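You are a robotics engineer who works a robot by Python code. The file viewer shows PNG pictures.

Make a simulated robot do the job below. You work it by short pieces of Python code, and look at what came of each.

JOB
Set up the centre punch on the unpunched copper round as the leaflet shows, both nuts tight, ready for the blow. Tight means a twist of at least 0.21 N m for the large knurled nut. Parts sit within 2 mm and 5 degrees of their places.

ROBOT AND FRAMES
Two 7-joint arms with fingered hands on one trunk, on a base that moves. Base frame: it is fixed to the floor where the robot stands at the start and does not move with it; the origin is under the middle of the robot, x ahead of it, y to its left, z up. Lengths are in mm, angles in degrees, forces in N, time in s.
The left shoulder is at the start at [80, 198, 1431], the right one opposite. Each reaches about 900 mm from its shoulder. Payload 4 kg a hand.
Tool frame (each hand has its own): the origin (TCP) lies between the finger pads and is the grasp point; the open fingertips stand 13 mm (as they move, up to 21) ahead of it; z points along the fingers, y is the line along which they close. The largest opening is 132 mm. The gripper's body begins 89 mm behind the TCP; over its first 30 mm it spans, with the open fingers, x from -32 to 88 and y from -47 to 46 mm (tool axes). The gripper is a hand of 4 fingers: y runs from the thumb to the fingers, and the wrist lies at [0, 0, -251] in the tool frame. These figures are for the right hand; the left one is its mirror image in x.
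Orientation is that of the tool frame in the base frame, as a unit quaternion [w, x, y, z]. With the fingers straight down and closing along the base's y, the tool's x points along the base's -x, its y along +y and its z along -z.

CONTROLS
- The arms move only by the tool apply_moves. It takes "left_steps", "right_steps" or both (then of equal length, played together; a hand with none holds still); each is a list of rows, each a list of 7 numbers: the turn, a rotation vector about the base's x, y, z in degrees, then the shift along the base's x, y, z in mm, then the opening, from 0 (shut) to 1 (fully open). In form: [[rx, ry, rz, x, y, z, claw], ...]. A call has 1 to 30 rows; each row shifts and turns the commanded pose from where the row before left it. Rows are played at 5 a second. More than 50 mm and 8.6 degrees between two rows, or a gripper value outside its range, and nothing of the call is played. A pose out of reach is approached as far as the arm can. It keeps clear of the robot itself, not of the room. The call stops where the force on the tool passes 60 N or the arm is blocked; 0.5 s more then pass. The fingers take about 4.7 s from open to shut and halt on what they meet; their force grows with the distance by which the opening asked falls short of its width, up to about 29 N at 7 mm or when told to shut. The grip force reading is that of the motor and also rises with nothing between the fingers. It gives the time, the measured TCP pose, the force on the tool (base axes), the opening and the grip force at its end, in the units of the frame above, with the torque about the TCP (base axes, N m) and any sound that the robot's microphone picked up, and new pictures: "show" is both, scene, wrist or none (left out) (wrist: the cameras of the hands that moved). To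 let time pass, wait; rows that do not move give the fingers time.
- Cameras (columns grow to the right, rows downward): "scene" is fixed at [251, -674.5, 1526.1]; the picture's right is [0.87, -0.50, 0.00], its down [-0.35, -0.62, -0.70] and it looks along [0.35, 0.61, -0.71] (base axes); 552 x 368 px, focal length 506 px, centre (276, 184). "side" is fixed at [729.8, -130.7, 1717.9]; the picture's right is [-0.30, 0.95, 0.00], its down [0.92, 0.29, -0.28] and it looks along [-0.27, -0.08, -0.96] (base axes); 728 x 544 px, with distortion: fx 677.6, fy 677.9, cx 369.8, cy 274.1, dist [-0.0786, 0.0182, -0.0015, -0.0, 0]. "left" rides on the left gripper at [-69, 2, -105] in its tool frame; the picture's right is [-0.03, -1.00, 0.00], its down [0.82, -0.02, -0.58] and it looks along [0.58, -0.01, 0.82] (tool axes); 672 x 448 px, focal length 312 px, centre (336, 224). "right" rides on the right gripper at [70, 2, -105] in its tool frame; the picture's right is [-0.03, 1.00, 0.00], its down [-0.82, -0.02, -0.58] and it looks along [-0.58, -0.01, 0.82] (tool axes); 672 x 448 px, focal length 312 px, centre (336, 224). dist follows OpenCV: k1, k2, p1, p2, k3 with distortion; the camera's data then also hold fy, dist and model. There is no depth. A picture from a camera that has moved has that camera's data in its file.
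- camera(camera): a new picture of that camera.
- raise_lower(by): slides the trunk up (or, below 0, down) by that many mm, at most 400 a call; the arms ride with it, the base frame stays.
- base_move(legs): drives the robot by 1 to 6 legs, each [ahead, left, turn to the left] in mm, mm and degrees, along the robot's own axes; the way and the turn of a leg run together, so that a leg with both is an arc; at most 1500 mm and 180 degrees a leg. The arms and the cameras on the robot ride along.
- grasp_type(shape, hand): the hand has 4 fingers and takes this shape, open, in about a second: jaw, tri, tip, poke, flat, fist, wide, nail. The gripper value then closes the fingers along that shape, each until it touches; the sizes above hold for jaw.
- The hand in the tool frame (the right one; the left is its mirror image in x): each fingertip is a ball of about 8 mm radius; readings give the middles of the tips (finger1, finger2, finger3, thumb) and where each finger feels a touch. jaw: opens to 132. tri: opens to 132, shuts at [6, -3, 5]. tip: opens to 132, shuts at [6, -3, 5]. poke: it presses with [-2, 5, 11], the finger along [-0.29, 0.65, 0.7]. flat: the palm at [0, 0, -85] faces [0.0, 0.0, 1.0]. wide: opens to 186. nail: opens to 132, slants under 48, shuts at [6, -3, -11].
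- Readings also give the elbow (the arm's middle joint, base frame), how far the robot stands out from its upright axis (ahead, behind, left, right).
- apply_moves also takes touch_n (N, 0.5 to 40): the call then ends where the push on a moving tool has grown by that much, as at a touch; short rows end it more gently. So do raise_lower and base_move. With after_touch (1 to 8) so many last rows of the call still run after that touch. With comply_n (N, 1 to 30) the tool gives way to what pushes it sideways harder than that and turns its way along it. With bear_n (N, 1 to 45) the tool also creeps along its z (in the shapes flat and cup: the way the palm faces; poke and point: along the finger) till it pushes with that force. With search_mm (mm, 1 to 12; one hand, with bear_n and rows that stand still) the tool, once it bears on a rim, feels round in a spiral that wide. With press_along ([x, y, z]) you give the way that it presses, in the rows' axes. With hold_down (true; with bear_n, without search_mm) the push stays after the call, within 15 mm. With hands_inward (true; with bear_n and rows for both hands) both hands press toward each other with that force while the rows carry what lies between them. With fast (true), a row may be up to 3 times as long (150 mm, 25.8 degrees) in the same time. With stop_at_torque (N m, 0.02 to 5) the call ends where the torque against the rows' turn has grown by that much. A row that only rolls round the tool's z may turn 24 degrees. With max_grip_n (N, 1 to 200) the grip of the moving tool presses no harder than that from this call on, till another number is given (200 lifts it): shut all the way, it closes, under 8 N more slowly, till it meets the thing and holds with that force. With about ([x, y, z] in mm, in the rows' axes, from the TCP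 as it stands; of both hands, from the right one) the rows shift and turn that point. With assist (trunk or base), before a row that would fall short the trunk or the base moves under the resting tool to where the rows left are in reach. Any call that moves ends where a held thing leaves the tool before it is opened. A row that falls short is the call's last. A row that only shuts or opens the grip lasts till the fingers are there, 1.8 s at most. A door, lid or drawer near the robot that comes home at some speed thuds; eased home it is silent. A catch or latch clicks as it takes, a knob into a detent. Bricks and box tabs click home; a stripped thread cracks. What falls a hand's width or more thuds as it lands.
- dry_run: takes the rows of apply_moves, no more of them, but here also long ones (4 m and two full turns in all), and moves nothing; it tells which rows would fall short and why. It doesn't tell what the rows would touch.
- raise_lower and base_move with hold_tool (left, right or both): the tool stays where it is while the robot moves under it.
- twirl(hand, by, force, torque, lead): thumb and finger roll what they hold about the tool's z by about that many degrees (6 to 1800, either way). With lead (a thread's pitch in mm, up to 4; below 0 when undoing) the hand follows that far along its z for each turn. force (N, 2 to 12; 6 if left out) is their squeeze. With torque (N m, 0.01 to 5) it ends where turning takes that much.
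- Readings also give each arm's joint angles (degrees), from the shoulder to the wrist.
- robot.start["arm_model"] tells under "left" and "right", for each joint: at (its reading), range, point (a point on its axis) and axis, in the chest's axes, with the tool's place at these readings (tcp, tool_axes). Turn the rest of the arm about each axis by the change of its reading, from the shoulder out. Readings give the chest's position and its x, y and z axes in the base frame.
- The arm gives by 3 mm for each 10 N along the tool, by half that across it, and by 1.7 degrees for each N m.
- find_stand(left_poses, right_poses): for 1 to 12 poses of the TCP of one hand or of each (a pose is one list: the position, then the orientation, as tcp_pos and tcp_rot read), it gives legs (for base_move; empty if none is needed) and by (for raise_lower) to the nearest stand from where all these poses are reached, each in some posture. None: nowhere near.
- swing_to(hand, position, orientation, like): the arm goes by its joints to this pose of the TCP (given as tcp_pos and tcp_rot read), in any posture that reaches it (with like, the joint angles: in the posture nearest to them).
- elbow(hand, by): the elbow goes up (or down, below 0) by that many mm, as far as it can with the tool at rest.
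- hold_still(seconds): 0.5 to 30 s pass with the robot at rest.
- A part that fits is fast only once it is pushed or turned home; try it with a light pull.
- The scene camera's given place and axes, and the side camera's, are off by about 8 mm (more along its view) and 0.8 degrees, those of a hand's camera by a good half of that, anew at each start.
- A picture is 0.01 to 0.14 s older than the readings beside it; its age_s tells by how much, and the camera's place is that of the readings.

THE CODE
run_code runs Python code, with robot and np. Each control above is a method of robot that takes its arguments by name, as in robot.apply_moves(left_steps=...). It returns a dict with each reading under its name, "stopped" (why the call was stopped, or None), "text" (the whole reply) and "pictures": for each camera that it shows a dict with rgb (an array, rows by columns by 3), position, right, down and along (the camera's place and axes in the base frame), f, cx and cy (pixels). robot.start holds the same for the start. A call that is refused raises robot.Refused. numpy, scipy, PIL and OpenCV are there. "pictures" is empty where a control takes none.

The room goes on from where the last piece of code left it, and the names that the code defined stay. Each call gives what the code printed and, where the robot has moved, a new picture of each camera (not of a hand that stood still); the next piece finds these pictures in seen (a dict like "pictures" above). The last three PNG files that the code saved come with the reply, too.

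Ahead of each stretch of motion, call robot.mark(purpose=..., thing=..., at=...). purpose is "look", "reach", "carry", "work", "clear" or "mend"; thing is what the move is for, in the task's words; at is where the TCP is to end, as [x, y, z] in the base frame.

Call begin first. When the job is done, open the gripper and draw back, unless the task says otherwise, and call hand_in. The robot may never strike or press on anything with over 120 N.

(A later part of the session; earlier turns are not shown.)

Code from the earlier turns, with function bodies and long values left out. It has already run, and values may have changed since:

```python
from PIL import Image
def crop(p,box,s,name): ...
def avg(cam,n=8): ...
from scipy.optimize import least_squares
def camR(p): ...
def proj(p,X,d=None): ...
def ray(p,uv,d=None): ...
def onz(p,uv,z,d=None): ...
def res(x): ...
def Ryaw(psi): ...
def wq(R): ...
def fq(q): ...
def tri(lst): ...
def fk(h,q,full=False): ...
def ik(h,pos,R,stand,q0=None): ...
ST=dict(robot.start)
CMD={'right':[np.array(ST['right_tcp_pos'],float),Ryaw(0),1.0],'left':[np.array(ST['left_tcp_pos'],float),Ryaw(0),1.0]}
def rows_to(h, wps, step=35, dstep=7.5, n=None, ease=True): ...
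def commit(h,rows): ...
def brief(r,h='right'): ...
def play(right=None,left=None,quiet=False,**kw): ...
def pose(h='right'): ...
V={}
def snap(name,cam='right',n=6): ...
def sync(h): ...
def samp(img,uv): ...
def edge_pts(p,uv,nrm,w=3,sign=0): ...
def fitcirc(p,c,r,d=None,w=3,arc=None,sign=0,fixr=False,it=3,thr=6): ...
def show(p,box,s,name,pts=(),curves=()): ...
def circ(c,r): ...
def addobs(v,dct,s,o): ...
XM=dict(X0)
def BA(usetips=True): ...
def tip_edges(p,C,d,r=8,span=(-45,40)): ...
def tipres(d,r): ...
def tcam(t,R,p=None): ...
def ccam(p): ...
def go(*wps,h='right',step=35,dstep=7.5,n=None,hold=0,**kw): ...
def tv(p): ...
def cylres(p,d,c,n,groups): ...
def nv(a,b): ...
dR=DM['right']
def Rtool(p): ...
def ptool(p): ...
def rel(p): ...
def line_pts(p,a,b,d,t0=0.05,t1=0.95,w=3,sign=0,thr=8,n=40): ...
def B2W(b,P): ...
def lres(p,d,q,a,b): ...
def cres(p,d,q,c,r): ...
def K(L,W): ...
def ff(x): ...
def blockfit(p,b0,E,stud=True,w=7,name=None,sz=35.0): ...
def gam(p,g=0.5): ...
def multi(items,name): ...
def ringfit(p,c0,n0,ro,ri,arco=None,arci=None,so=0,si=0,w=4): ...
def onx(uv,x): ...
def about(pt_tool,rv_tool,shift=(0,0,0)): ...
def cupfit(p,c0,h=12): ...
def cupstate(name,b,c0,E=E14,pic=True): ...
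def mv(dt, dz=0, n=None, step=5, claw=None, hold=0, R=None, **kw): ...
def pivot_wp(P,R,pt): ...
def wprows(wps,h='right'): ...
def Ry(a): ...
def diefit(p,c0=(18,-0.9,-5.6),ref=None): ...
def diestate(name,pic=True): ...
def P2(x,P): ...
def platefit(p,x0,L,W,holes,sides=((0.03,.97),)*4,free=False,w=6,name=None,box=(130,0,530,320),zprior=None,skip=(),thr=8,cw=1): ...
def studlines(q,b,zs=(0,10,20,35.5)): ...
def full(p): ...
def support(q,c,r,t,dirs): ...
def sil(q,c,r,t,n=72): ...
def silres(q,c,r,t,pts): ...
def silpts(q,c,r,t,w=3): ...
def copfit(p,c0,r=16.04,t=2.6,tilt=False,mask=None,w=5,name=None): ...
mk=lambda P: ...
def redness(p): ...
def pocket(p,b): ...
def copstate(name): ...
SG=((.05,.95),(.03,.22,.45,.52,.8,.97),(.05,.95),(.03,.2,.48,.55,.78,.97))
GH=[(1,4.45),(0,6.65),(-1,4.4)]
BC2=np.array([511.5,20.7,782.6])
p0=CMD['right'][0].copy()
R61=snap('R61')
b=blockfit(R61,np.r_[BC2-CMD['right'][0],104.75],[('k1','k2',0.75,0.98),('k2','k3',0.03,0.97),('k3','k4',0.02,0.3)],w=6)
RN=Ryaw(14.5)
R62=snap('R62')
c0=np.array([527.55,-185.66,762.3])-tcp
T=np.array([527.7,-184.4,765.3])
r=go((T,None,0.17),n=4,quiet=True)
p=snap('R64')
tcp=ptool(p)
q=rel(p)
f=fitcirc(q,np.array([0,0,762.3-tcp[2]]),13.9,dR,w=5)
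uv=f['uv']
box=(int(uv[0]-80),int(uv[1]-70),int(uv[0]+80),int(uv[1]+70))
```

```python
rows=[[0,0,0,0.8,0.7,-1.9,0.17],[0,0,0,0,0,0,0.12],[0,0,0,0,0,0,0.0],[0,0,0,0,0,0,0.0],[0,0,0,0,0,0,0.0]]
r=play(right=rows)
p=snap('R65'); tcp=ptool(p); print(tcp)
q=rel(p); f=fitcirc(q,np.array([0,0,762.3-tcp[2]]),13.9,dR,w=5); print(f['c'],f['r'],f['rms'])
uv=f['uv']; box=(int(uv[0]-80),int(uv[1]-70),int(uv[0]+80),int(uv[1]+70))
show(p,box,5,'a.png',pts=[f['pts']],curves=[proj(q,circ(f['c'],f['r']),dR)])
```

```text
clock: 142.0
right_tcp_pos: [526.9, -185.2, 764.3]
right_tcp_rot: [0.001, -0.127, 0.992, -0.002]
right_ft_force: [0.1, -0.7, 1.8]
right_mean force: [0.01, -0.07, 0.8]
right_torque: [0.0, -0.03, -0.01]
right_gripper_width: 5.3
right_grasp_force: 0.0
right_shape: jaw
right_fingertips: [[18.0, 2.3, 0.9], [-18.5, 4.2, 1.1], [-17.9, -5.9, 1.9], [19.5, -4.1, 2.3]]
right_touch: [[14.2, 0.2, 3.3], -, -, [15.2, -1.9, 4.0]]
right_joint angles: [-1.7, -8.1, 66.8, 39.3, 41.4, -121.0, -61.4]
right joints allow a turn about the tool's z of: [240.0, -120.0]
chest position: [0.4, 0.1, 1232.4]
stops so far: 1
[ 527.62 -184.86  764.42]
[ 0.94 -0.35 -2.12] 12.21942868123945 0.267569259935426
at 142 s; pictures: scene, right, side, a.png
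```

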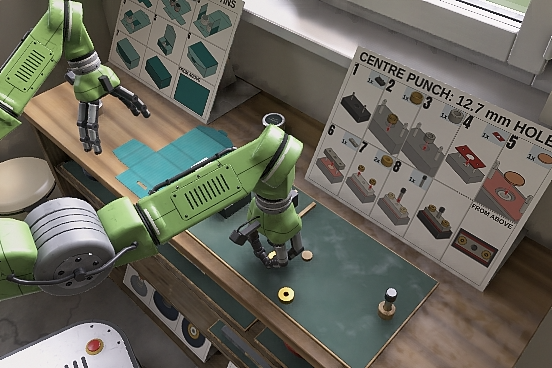

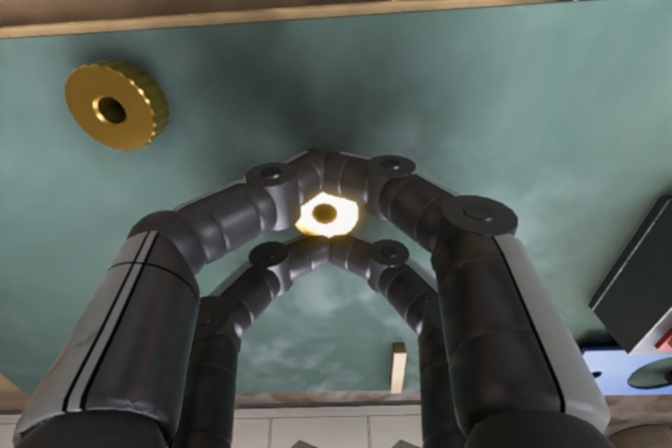

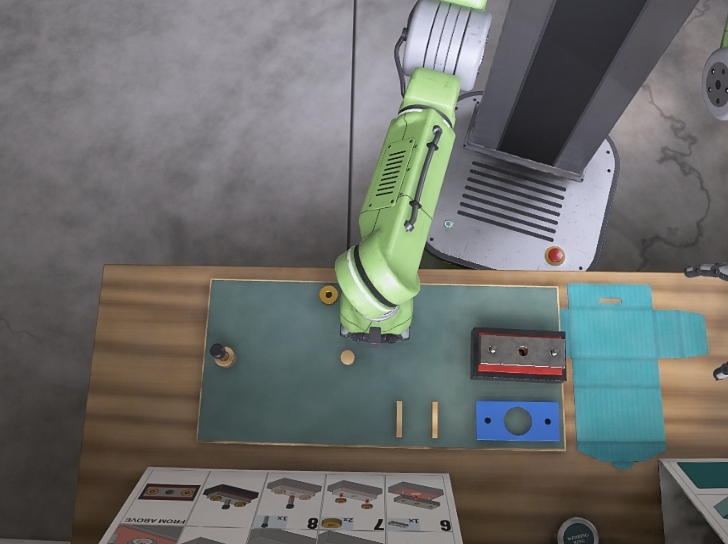

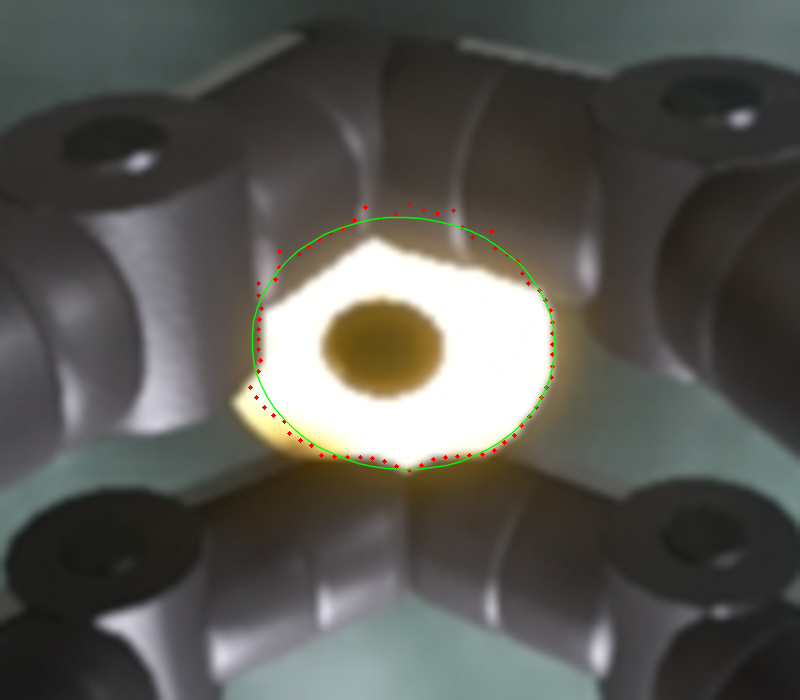

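```python
print(XM)
robot.mark(purpose='mend',thing='first knurled nut',at=[539.,-172.,765.])
rows=[[0,0,0,0,0,1.0,0.29],[0,0,0,0,0,0,0.30]]
r=play(right=rows)
p=snap('R66'); tcp=ptool(p); print(tcp)
q=rel(p); f=fitcirc(q,np.array([0.5,-2,762.3-tcp[2]]),13.9,dR,w=7,sign=-1); print(f['c'],f['r'],f['rms'])
uv=f['uv']; box=(int(uv[0]-80),int(uv[1]-70),int(uv[0]+80),int(uv[1]+70))
show(p,box,5,'a.png',pts=[f['pts']],curves=[proj(q,circ(f['c'],f['r']),dR)])
```

```text
{'nutA': array([ 506.62, -264.28,  761.95]), 'nutB': array([ 527.55, -185.66,  762.51]), 'cop': array([ 584.64, -209.53,  761.42]), 'cup': array([ 662.51, -288.15,  762.08]), 'die': array([ 642.47, -224.51,  764.08]), 'b1': array([ 540.75, -334.93,  770.8 ]), 'b2': array([ 582.23, -326.49,  770.04]), 'b3': array([ 622.99, -318.11,  770.85]), 'punch': array([ 637.98, -376.14,  815.07]), 'r1': array([ 650.06, -130.1 ,  761.3 ]), 'r2': array([638.23, -90.01, 761.65]), 'r3': array([626.57, -49.4 , 761.62]), 'u1': array([610.76,   4.22, 761.99]), 'u2': array([599.02,  44.5 , 761.92]), 'u3': array([587.26,  84.95, 762.12]), 'bore': array([511.61,  20.26, 783.57]), 's1': array([522.91, -20.4 , 818.16]), 's2': array([501.19,  60.78, 818.6 ]), 'rc1': array([ 628.34, -153.15,  760.99]), 'rc2': array([595.83, -41.38, 761.26]), 'rc3': array([647.66, -26.65, 761.87]), 'rc4': array([ 680.21, -137.29,  760.41]), 'k1': array([494.41, -51.1 , 782.55]), 'k4': array([561.14, -33.11, 782.15]), 'bc1': array([ 529.9 , -357.43,  769.46]), 'bc2': array([ 521.46, -318.69,  769.4 ]), 'bc3': array([ 634.46, -295.34,  772.11]), 'bc4': array([ 642.94, -333.88,  770.37]), 'k2': array([461.7 ,  73.98, 783.5 ]), 'k3': array([528.93,  91.26, 783.44])}
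clock: 143.4
right_tcp_pos: [528.0, -184.2, 766.5]
right_tcp_rot: [0.001, -0.127, 0.992, -0.001]
right_ft_force: [-0.1, -0.6, 1.4]
right_torque: [0.02, 0.0, 0.0]
right_gripper_width: 42.2
right_grasp_force: 0.1
right_shape: jaw
right_fingertips: [[17.5, 32.4, 4.7], [-17.7, 32.2, 4.5], [-18.5, -29.1, 4.4], [17.9, -28.1, 5.9]]
right_touch: [[19.3, 31.8, 13.5], -, -, -]
right_joint angles: [-1.7, -8.2, 67.0, 39.4, 41.5, -121.3, -61.3]
right joints allow a turn about the tool's z of: [240.0, -120.0]
chest position: [0.6, -0.0, 1232.3]
stops so far: 1
[ 527.87 -184.4   765.75]
[ 2.04 -3.31 -3.45] 13.851986780638647 0.04953149425587622
at 143 s; pictures: scene, right, side, a.png
```

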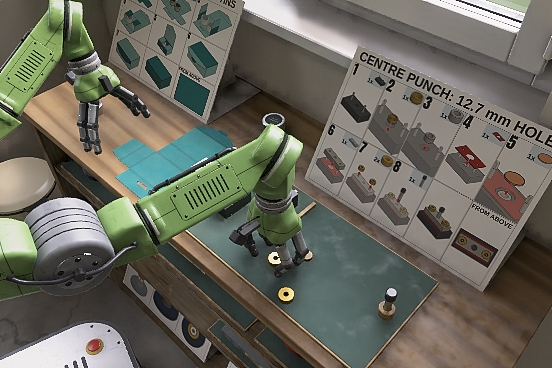

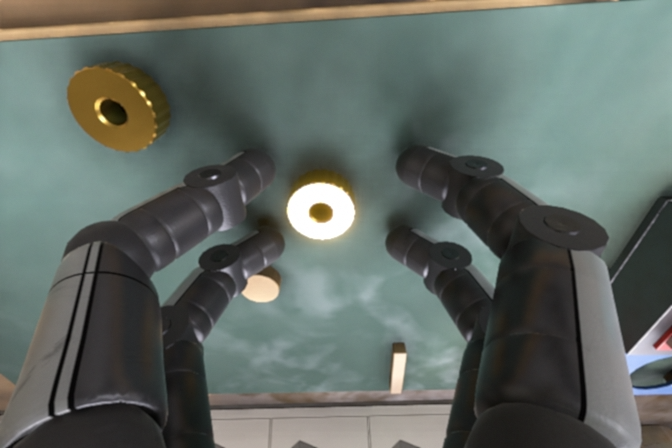

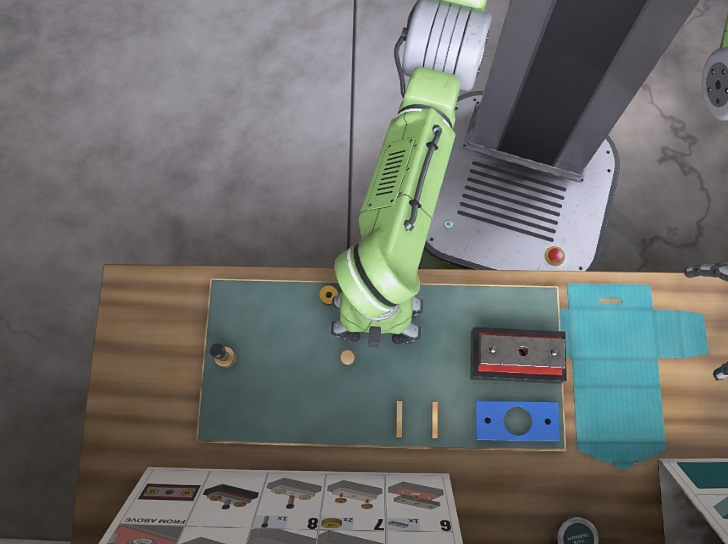

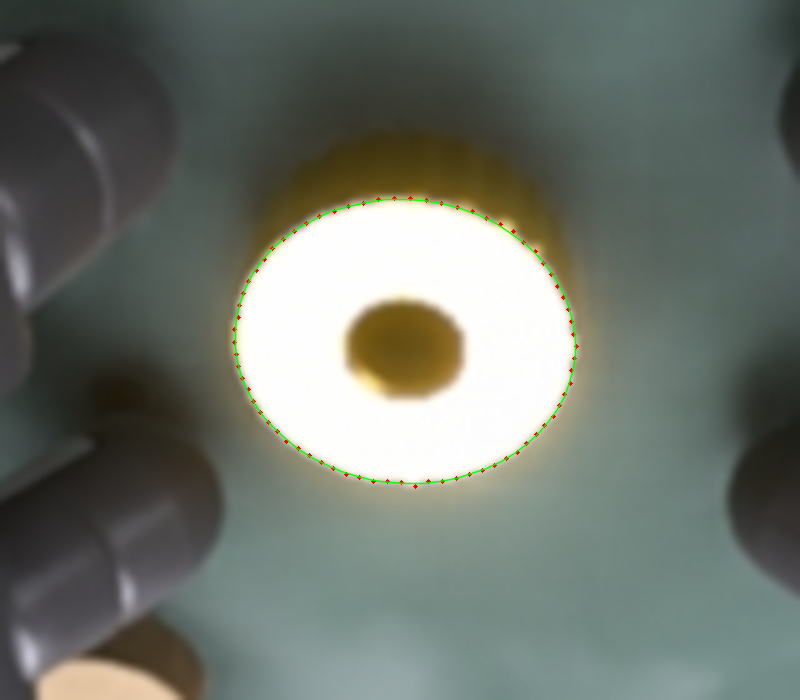

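```python
p=V['R66']; q=rel(p); c=f['c'].copy()
cur=[proj(q,circ(c+[0,0,-h],13.85),dR) for h in (0,8,10,12)]
pp=dict(p); pp['rgb']=(255*(p['rgb']/255.)**0.6).astype(np.uint8)
box=(int(uv[0]-45),int(uv[1]-55),int(uv[0]+45),int(uv[1]+35))
show(pp,box,10,'a.png',curves=cur)
# nut A
tcp=ptool(p)
fa=fitcirc(q,XM['nutA']-tcp+[0,0,0.35],13.8,dR,w=5); print(fa['c']+tcp,fa['r'],fa['rms'])
u=fa['uv']; box=(int(u[0]-70),int(u[1]-60),int(u[0]+70),int(u[1]+55))
show(pp,box,7,'b.png',pts=[fa['pts']],curves=[proj(q,circ(fa['c']+[0,0,-h],13.85),dR) for h in (0,8,10,12)])
```

```text
[ 506.63 -263.38  762.3 ] 13.840786638714825 0.09632698927859629
at 143 s; pictures: a.png, b.png
```

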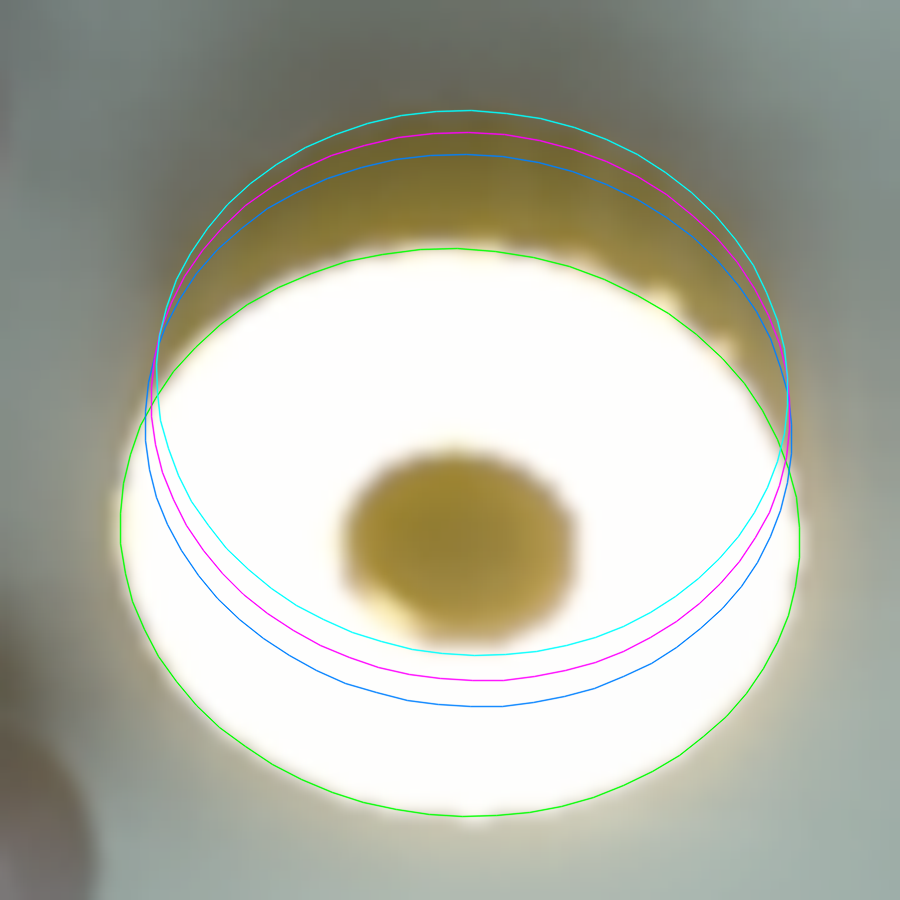

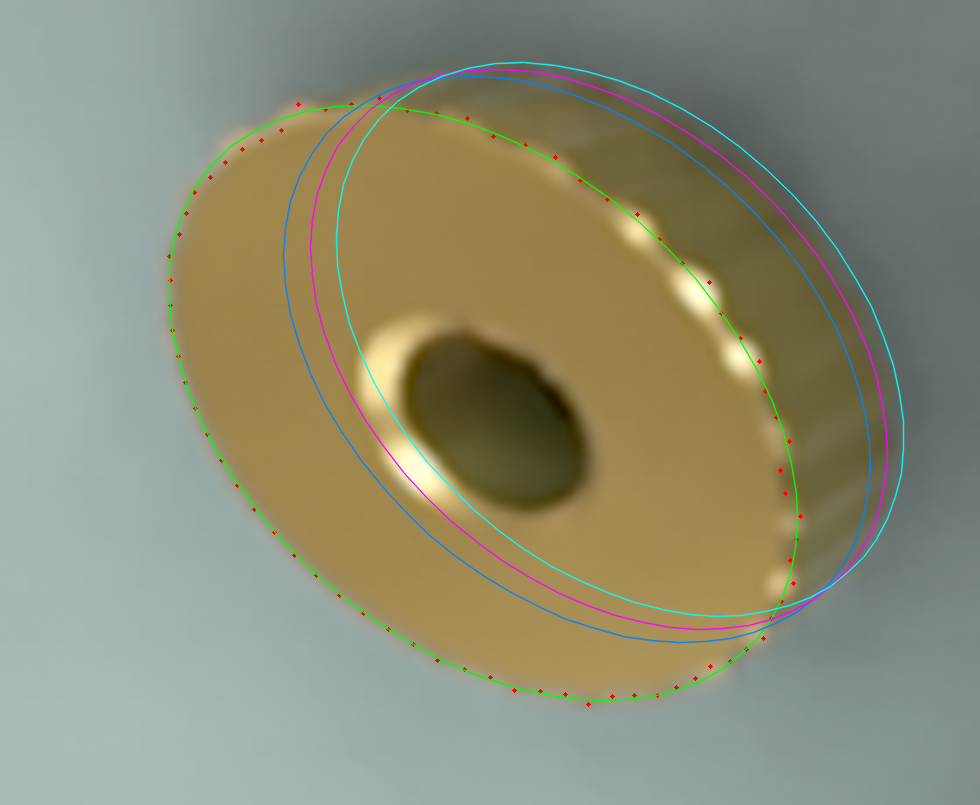

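```python
PT=np.array([18.,0,0])
NB=CMD['right'][0]+[f['c'][0],f['c'][1],0]; NB[2]=764.2
print(NB)
R1=Ryaw(52)
wp=pivot_wp(NB,R1,PT)
robot.mark(purpose='mend',thing='first knurled nut',at=[float(v) for v in wp[0]])
wps=[]
for a,dz in zip([0.12,0.32,0.52,0.72,0.9,1.0],[2,3,3,3,2,0]):
    R_=Ryaw(14.5+a*37.5); pt=(1-a)*Ryaw(14.5).inv().apply([f['c'][0],f['c'][1],0])+a*PT
    w=pivot_wp(NB+[0,0,dz],R_,pt); wps.append((w[0],w[1],0.30))
r=play(right=wprows(wps))
def nutfit(name,c0=None,w=5,sign=0,arc=None,ztop=762.3,fixr=False):
    p=snap(name); tcp=ptool(p); q=rel(p); Rt=Rtool(p)
    if c0 is None: c0=Rt.apply(PT); c0[2]=ztop-tcp[2]
    f=fitcirc(q,c0,13.85,dR,w=w,sign=sign,arc=arc,fixr=fixr)
    print('tcp',tcp,'nut rel',f['c'],'tool',Rt.inv().apply(f['c']),'r',f['r'],f['rms'])
    uv=f['uv']; box=(int(uv[0]-80),int(uv[1]-70),int(uv[0]+80),int(uv[1]+70))
    show(p,box,5,'a.png',pts=[f['pts']],curves=[proj(q,circ(f['c'],f['r']),dR)])
    return f
f=nutfit('R67')
```

```text
[ 530.54 -187.01  764.2 ]
clock: 145.1
right_tcp_pos: [539.1, -174.3, 765.0]
right_tcp_rot: [0.001, -0.44, 0.898, 0.002]
right_ft_force: [0.7, 0.6, 2.1]
right_torque: [0.07, 0.01, -0.03]
right_gripper_width: 38.8
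right_grasp_force: 0.1
right_shape: jaw
right_fingertips: [[18.1, 28.2, 5.1], [-18.0, 28.5, 5.0], [-18.2, -27.0, 5.1], [17.9, -28.1, 5.9]]
right_touch: [-, [-17.7, 27.5, 15.6], [-15.0, -26.6, 15.8], -]
right_joint angles: [-2.7, -3.0, 60.4, 41.6, 42.8, -122.8, -96.9]
right joints allow a turn about the tool's z of: [280.0, -80.0]
chest position: [0.7, 0.1, 1232.4]
stops so far: 1
tcp [ 539.75 -174.55  765.45] nut rel [-11.97 -13.74  -3.15] tool [18.21  1.02  3.07] r 13.731246813771646 0.03128601772397932
at 145 s; pictures: scene, right, side, a.png
```

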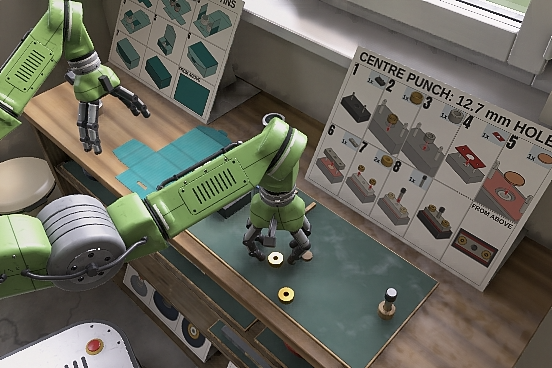

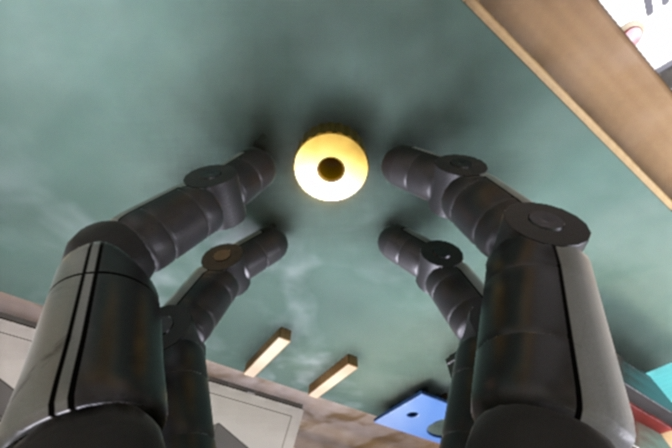

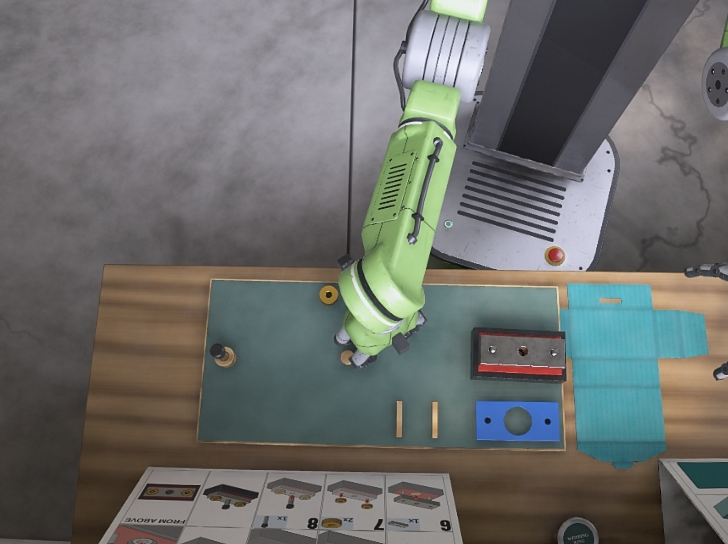

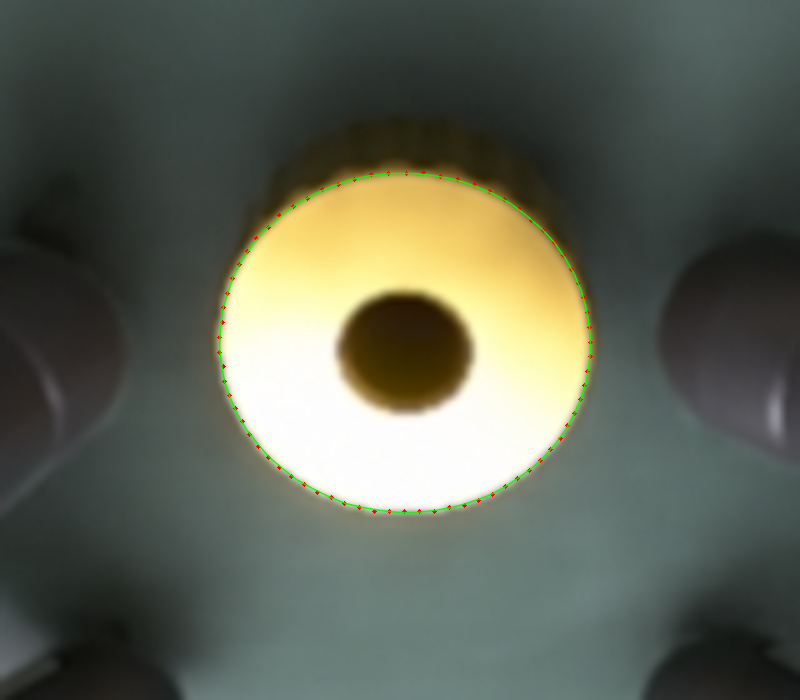

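```python
robot.mark(purpose='reach',thing='first knurled nut',at=[float(v) for v in CMD['right'][0]])
d=CMD['right'][1].apply([0.1,0.6,0.7])
rows=[[0,0,0,*map(float,d),0.24],[0,0,0,0,0,0,0.11],[0,0,0,0,0,0,0.11]]
r=play(right=rows,max_grip_n=10)
f=nutfit('R68')
```

```text
clock: 147.2
right_tcp_pos: [541.3, -173.9, 764.8]
right_tcp_rot: [0.002, -0.439, 0.898, 0.001]
right_ft_force: [-0.7, -1.5, 1.3]
right_mean force: [0.25, -0.02, 0.63]
right_torque: [-0.07, 0.01, 0.01]
right_gripper_width: 20.6
right_grasp_force: 10.7
right_shape: jaw
right_fingertips: [[17.0, 18.8, 3.5], [-18.4, 5.4, 1.1], [-18.2, -6.3, 2.3], [18.3, -19.4, 4.8]]
right_touch: [[18.8, 12.7, 5.7], -, -, [19.2, -14.8, 6.0]]
right_joint angles: [-2.9, -3.1, 60.5, 41.7, 42.6, -122.7, -96.7]
right joints allow a turn about the tool's z of: [280.0, -80.0]
chest position: [0.8, -0.0, 1232.3]
stops so far: 1
tcp [ 541.28 -173.45  764.97] nut rel [-10.57 -14.58  -2.67] tool [18.   -0.63  2.61] r 13.79085501802459 0.045437444067736976
at 147 s; pictures: scene, right, side, a.png
```

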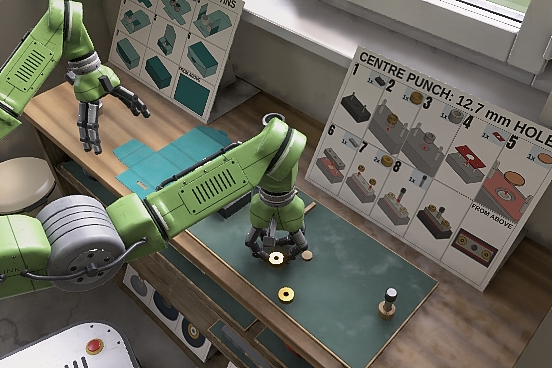

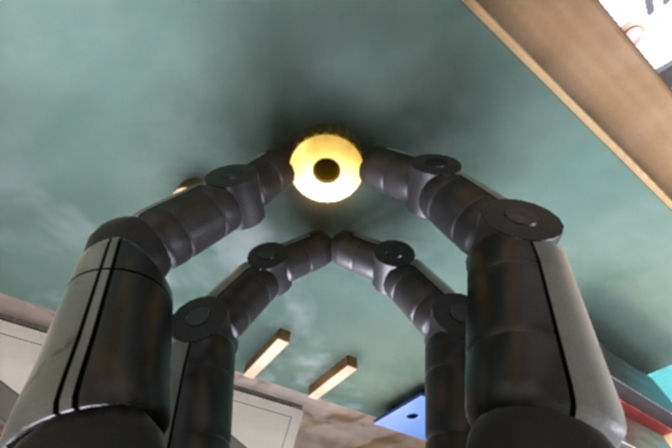

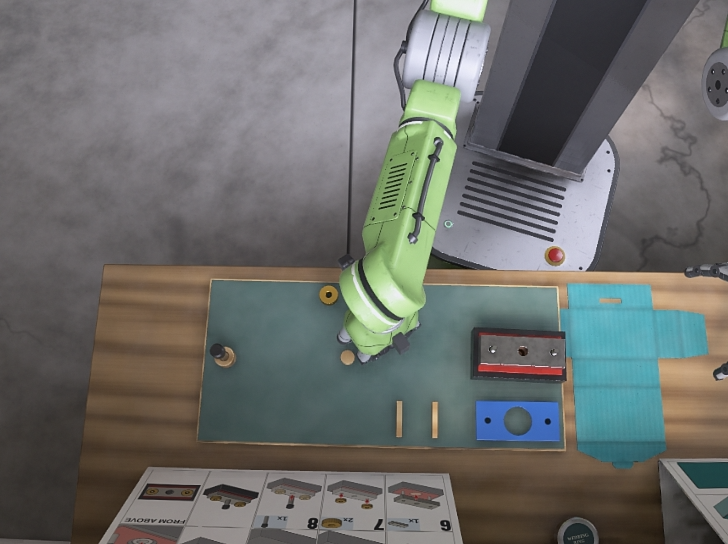

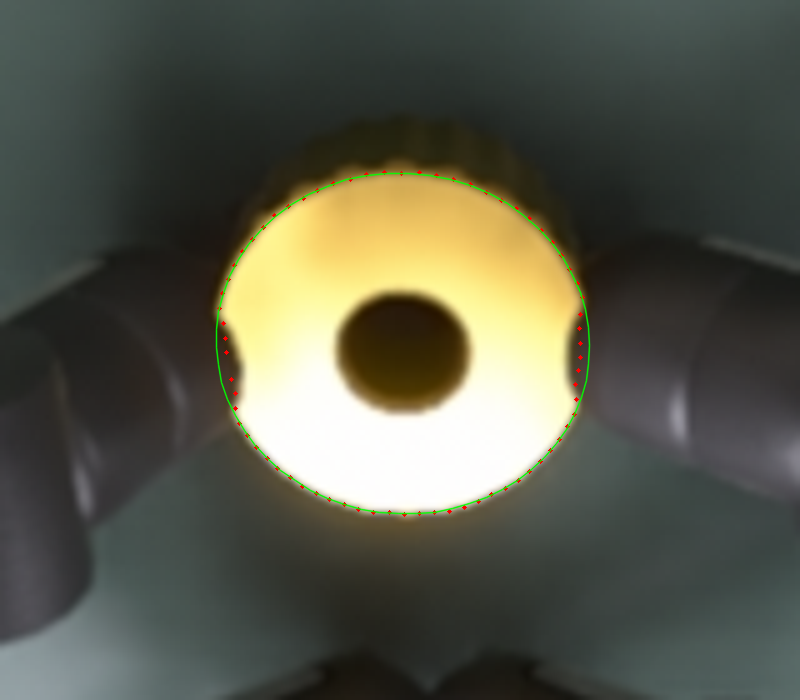

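```python
robot.mark(purpose='carry',thing='first knurled nut',at=[517.,-3.,832.])
r=play(right=[[0,0,0,0,0,4,0.11],[0,0,0,0,0,8,0.11],[0,0,0,0,0,8,0.11]])
c0=Rtool(V['R68']).apply([18,-0.63,2.61])
f=nutfit('R69',c0=c0)
```

```text
clock: 148.2
right_tcp_pos: [539.2, -172.0, 783.8]
right_tcp_rot: [0.001, -0.439, 0.899, 0.001]
right_ft_force: [0.5, 0.0, 0.0]
right_torque: [0.0, -0.01, -0.01]
right_gripper_width: 20.4
right_grasp_force: 9.9
right_shape: jaw
right_fingertips: [[17.4, 18.8, 5.1], [-18.4, 5.4, 1.1], [-18.2, -6.3, 2.3], [18.3, -19.4, 4.8]]
right_touch: [[17.7, 12.5, 5.6], -, -, [19.0, -14.7, 4.9]]
right_joint angles: [-2.9, -3.8, 63.7, 41.3, 44.8, -126.1, -94.5]
right joints allow a turn about the tool's z of: [270.0, -90.0]
chest position: [0.7, -0.0, 1232.3]
stops so far: 1
tcp [ 540.31 -172.73  783.68] nut rel [-10.72 -14.57  -2.67] tool [18.09 -0.52  2.61] r 13.754326095011484 0.05549854442856983
at 148 s; pictures: scene, right, side, a.png
```

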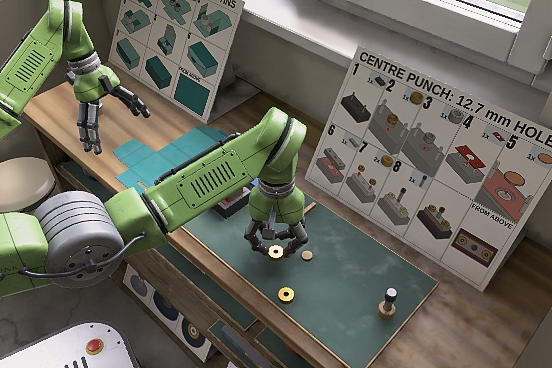

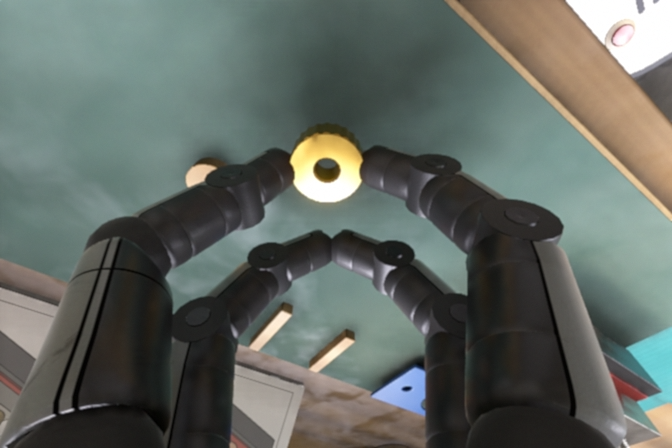

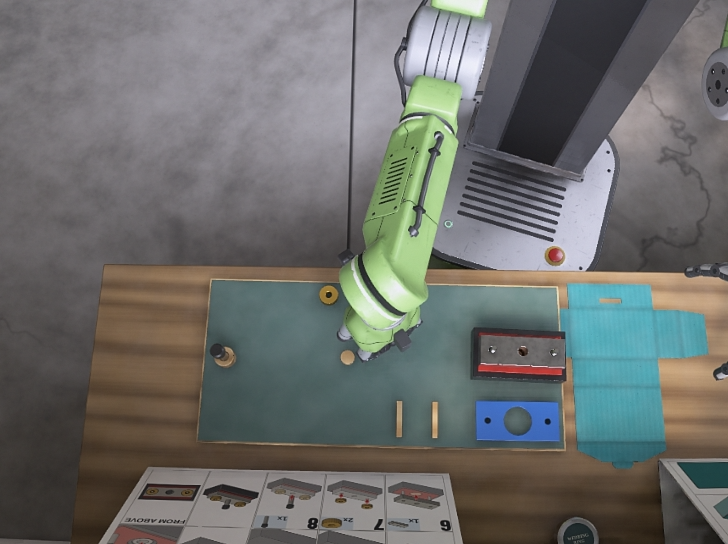

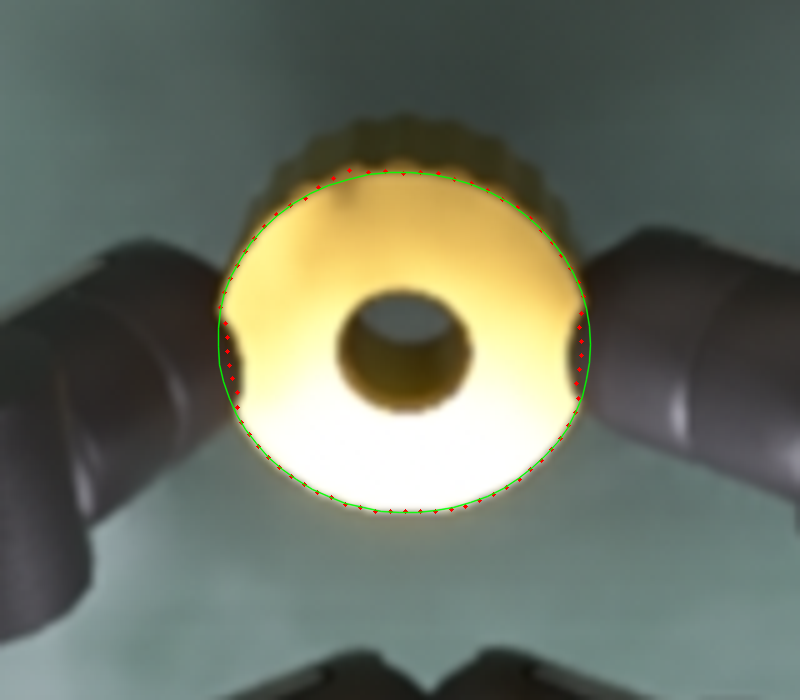

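```python
PN=np.array([18.05,-0.55,0])
S1=np.array([521.5,-20.4,838.5]); Y0=135
wf=pivot_wp(S1,Ryaw(Y0),PN)
p0=CMD['right'][0]
wps=[(p0+[-2,18,34],Ryaw(66),None),(p0+[-10,70,60],Ryaw(92),None),(wf[0]+[2,-10,5],Ryaw(130),None),wf]
rows=rows_to('right',wps,30,7.5)
print(len(rows)); d=robot.dry_run(right_steps=rows); print(d['text'])
```

```text
13
every row is in reach
right fingertips at the last pose, as now bent (base frame): [[507.0, -35.0, 834.0], [490.0, 0.0, 838.0], [499.0, 8.0, 837.0], [534.0, -8.0, 834.0]]
at 148 s; pictures: scene, side
```

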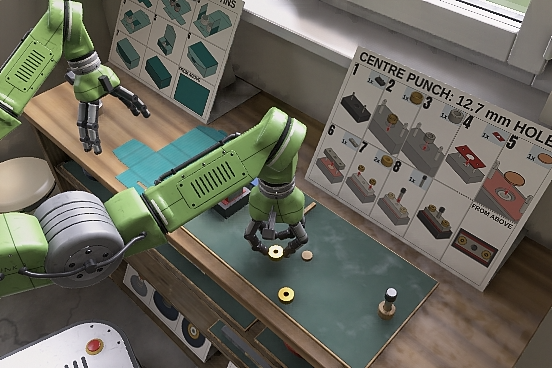

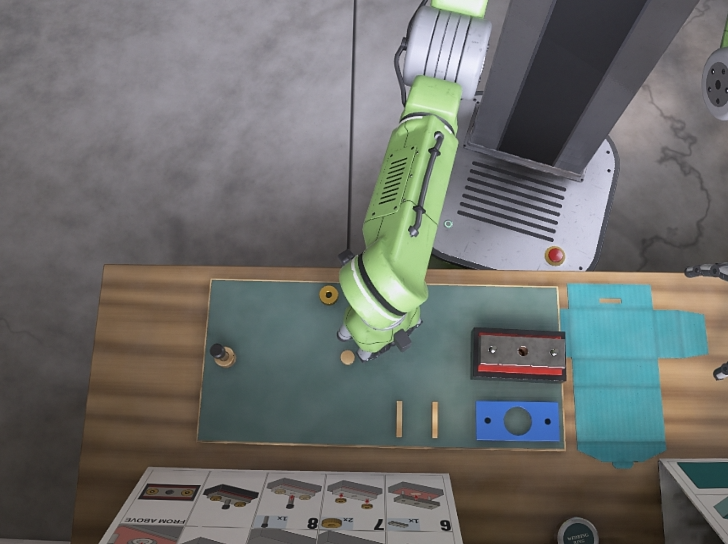

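```python
robot.mark(purpose='carry',thing='first knurled nut',at=[float(wf[0][0]),float(wf[0][1]),831.])
r=play(right=rows)
c0=Ryaw(Y0).apply([18,-0.55,2.61])
f=nutfit('R70',c0=c0)
Image.fromarray(V['R70']['rgb']).resize((1344,896),Image.BICUBIC).save('b.png')
pl=snap('L70','left'); Image.fromarray(pl['rgb']).crop((240,328,440,448)).rotate(180).resize((1200,720),Image.BICUBIC).save('c.png')
print(GH,SG)
```

```text
clock: 151.3
right_tcp_pos: [507.4, -6.9, 839.4]
right_tcp_rot: [0.0, 0.923, -0.384, 0.0]
right_ft_force: [0.0, 0.6, -0.8]
right_torque: [-0.01, 0.01, -0.01]
right_gripper_width: 20.4
right_grasp_force: 10.2
right_shape: jaw
right_fingertips: [[17.4, 18.8, 5.1], [-18.4, 5.4, 1.1], [-18.2, -6.3, 2.3], [18.3, -19.4, 4.8]]
right_touch: [[17.5, 13.0, 5.3], -, -, [19.4, -14.6, 4.5]]
right_joint angles: [-24.0, 0.1, 63.0, 47.0, 55.5, -142.1, -145.5]
right joints allow a turn about the tool's z of: [330.0, -40.0]
chest position: [1.9, 0.4, 1232.2]
stops so far: 1
tcp [507.72  -7.36 838.74] nut rel [ 13.17 -12.73  -2.61] tool [18.31 -0.35  2.62] r 13.78286227181781 0.235218027560661
[(1, 4.45), (0, 6.65), (-1, 4.4)] ((0.05, 0.95), (0.03, 0.22, 0.45, 0.52, 0.8, 0.97), (0.05, 0.95), (0.03, 0.2, 0.48, 0.55, 0.78, 0.97))
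at 151 s; pictures: scene, right, side, a.png, b.png, c.png
```

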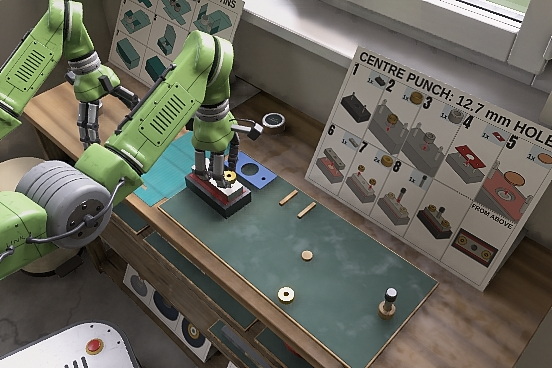

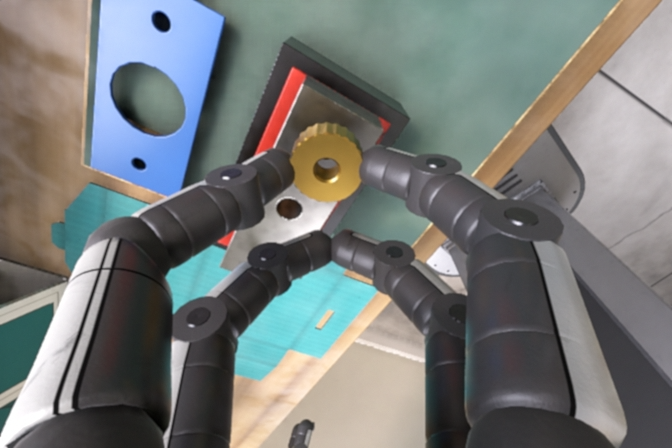

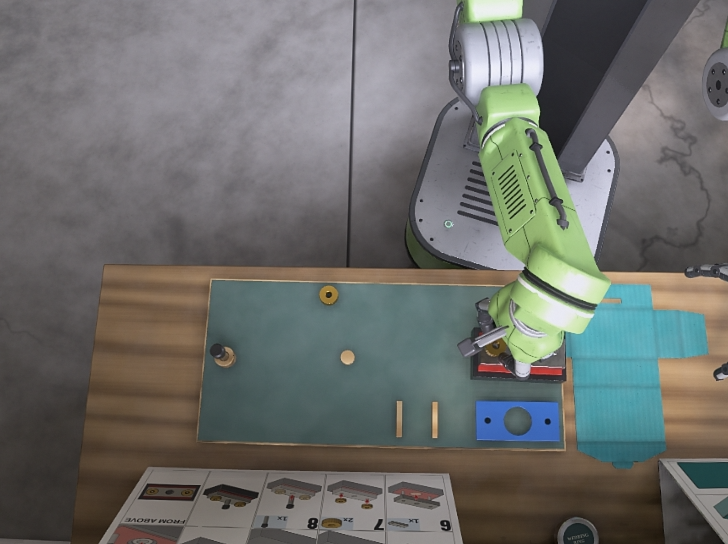

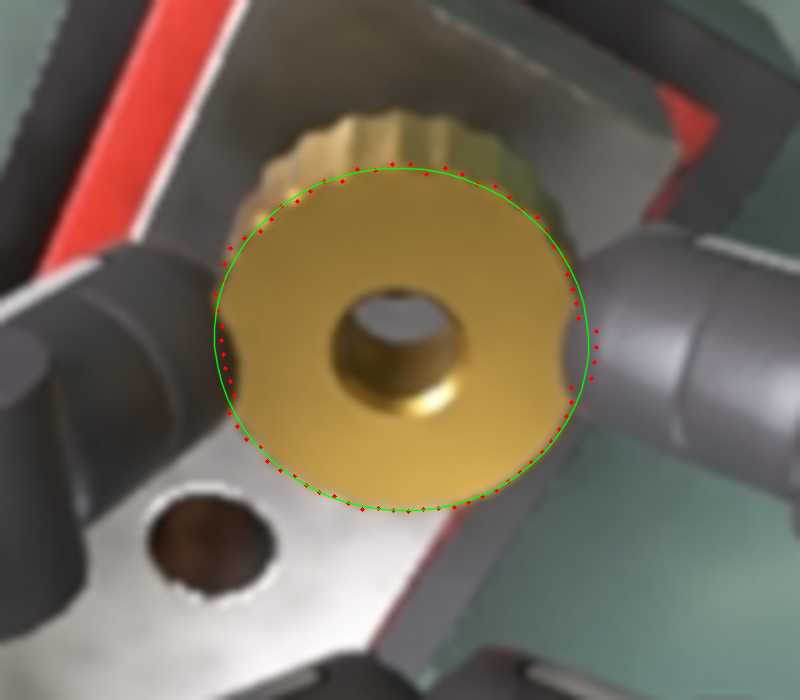

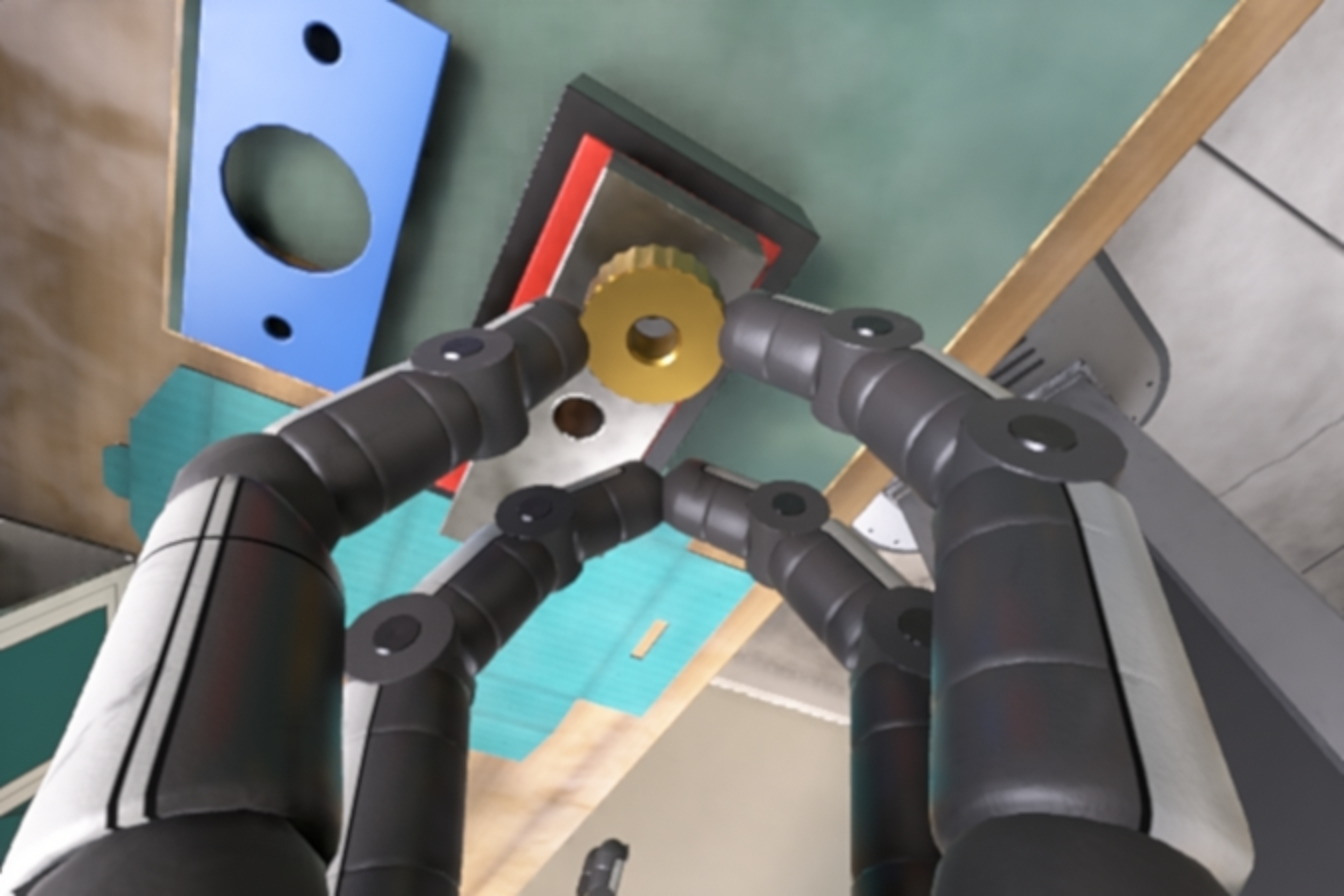

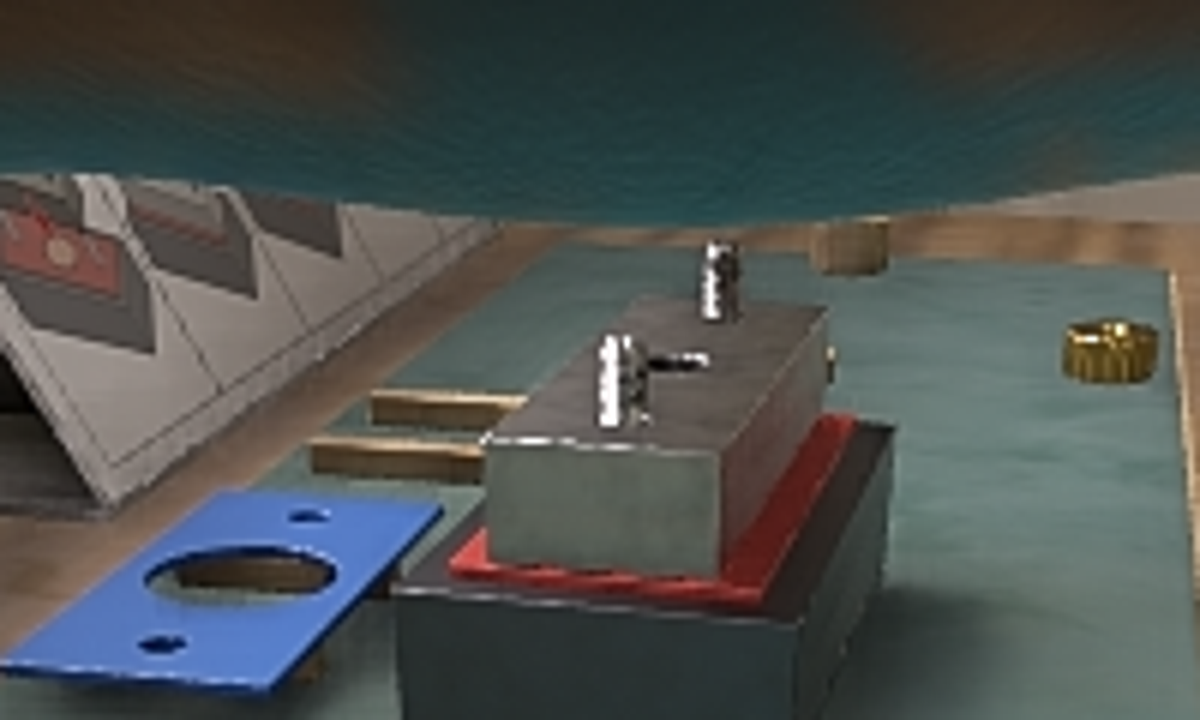

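```python
def barfit(p,b0,E,hole=True,w=4,name=None,box=(200,20,440,280),L=58.2,W=19.9,zp=0.02,hp=0.02,thr=6):
    q=rel(p); b=np.array(b0,float); kk=K(L,W)
    for it in range(3):
        Q=[line_pts(q,B2W(b,kk[a]),B2W(b,kk[c]),dR,t0,t1,w=w if it==0 else 2,thr=thr) for a,c,t0,t1 in E]
        H=fitcirc(q,b[:3],6.65,dR,w=w if it==0 else 2,sign=1)['pts'] if hole else np.zeros((0,2))
        def ff(x):
            o=[lres(q,dR,u,B2W(x,kk[e[0]]),B2W(x,kk[e[1]])) for u,e in zip(Q,E) if len(u)]
            if len(H):
                Wd=onz(q,H,x[2]-0.3,dR); rr=np.hypot(*(Wd[:,:2]-x[:2]).T); o.append(2*(rr-rr.mean()))
            return np.concatenate(o+[(x-b0)*[0.02,0.02,zp,hp]])
        s=least_squares(ff,b,loss='soft_l1',f_scale=.3); b=s.x
    print('bar',b,round(np.median(abs(s.fun)),2),[len(u) for u in Q],'abs',b[:3]+ptool(p))
    if name: show(gam(p,.8),box,4,name,[u for u in Q if len(u)]+[H],[proj(q,B2W(b,[kk[k] for k in('k1','k2','k3','k4')]),dR)]+[proj(q,circ(B2W(b,[sx,0,13.3]),3.),dR) for sx in(-42,42)])
    return b
p=V['R70']; b0=np.r_[np.array([510.8,20.2,805.6])-ptool(p),104.5]
b=barfit(p,b0,[('k1','k4',.05,.95),('k4','k3',.02,.24),('k4','k3',.75,.97),('k1','k2',.36,.52)],name='a.png')
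print('stud',B2W(b,[-42,0,13.3]),'nut',Rtool(p).apply([18.1,-0.6,13]))
b2=blockfit(p,np.r_[np.array([510.8,20.2,782.8])-ptool(p),104.5],[('k1','k4',.05,.95),('k4','k3',.02,.4),('k1','k2',.02,.12),('k1','k2',.5,.7)],w=4,name='b.png')
print('stud',B2W(b2,[-42,0,36]))
```

```text
bar [  3.09  28.44 -33.06 103.87] 0.33 [40, 40, 40, 40] abs [510.81  21.08 805.68]
stud [ 13.16 -12.34 -19.76] nut [ 13.2  -12.41 -12.99]
block [  2.46  29.11 -57.16 104.45] 0.21443714601431957 [40, 40, 40, 37] abs [510.18  21.75 781.58] cmd [510.81  21.08 781.34]
stud [ 12.94 -11.56 -21.16]
at 151 s; pictures: a.png, b.png
```

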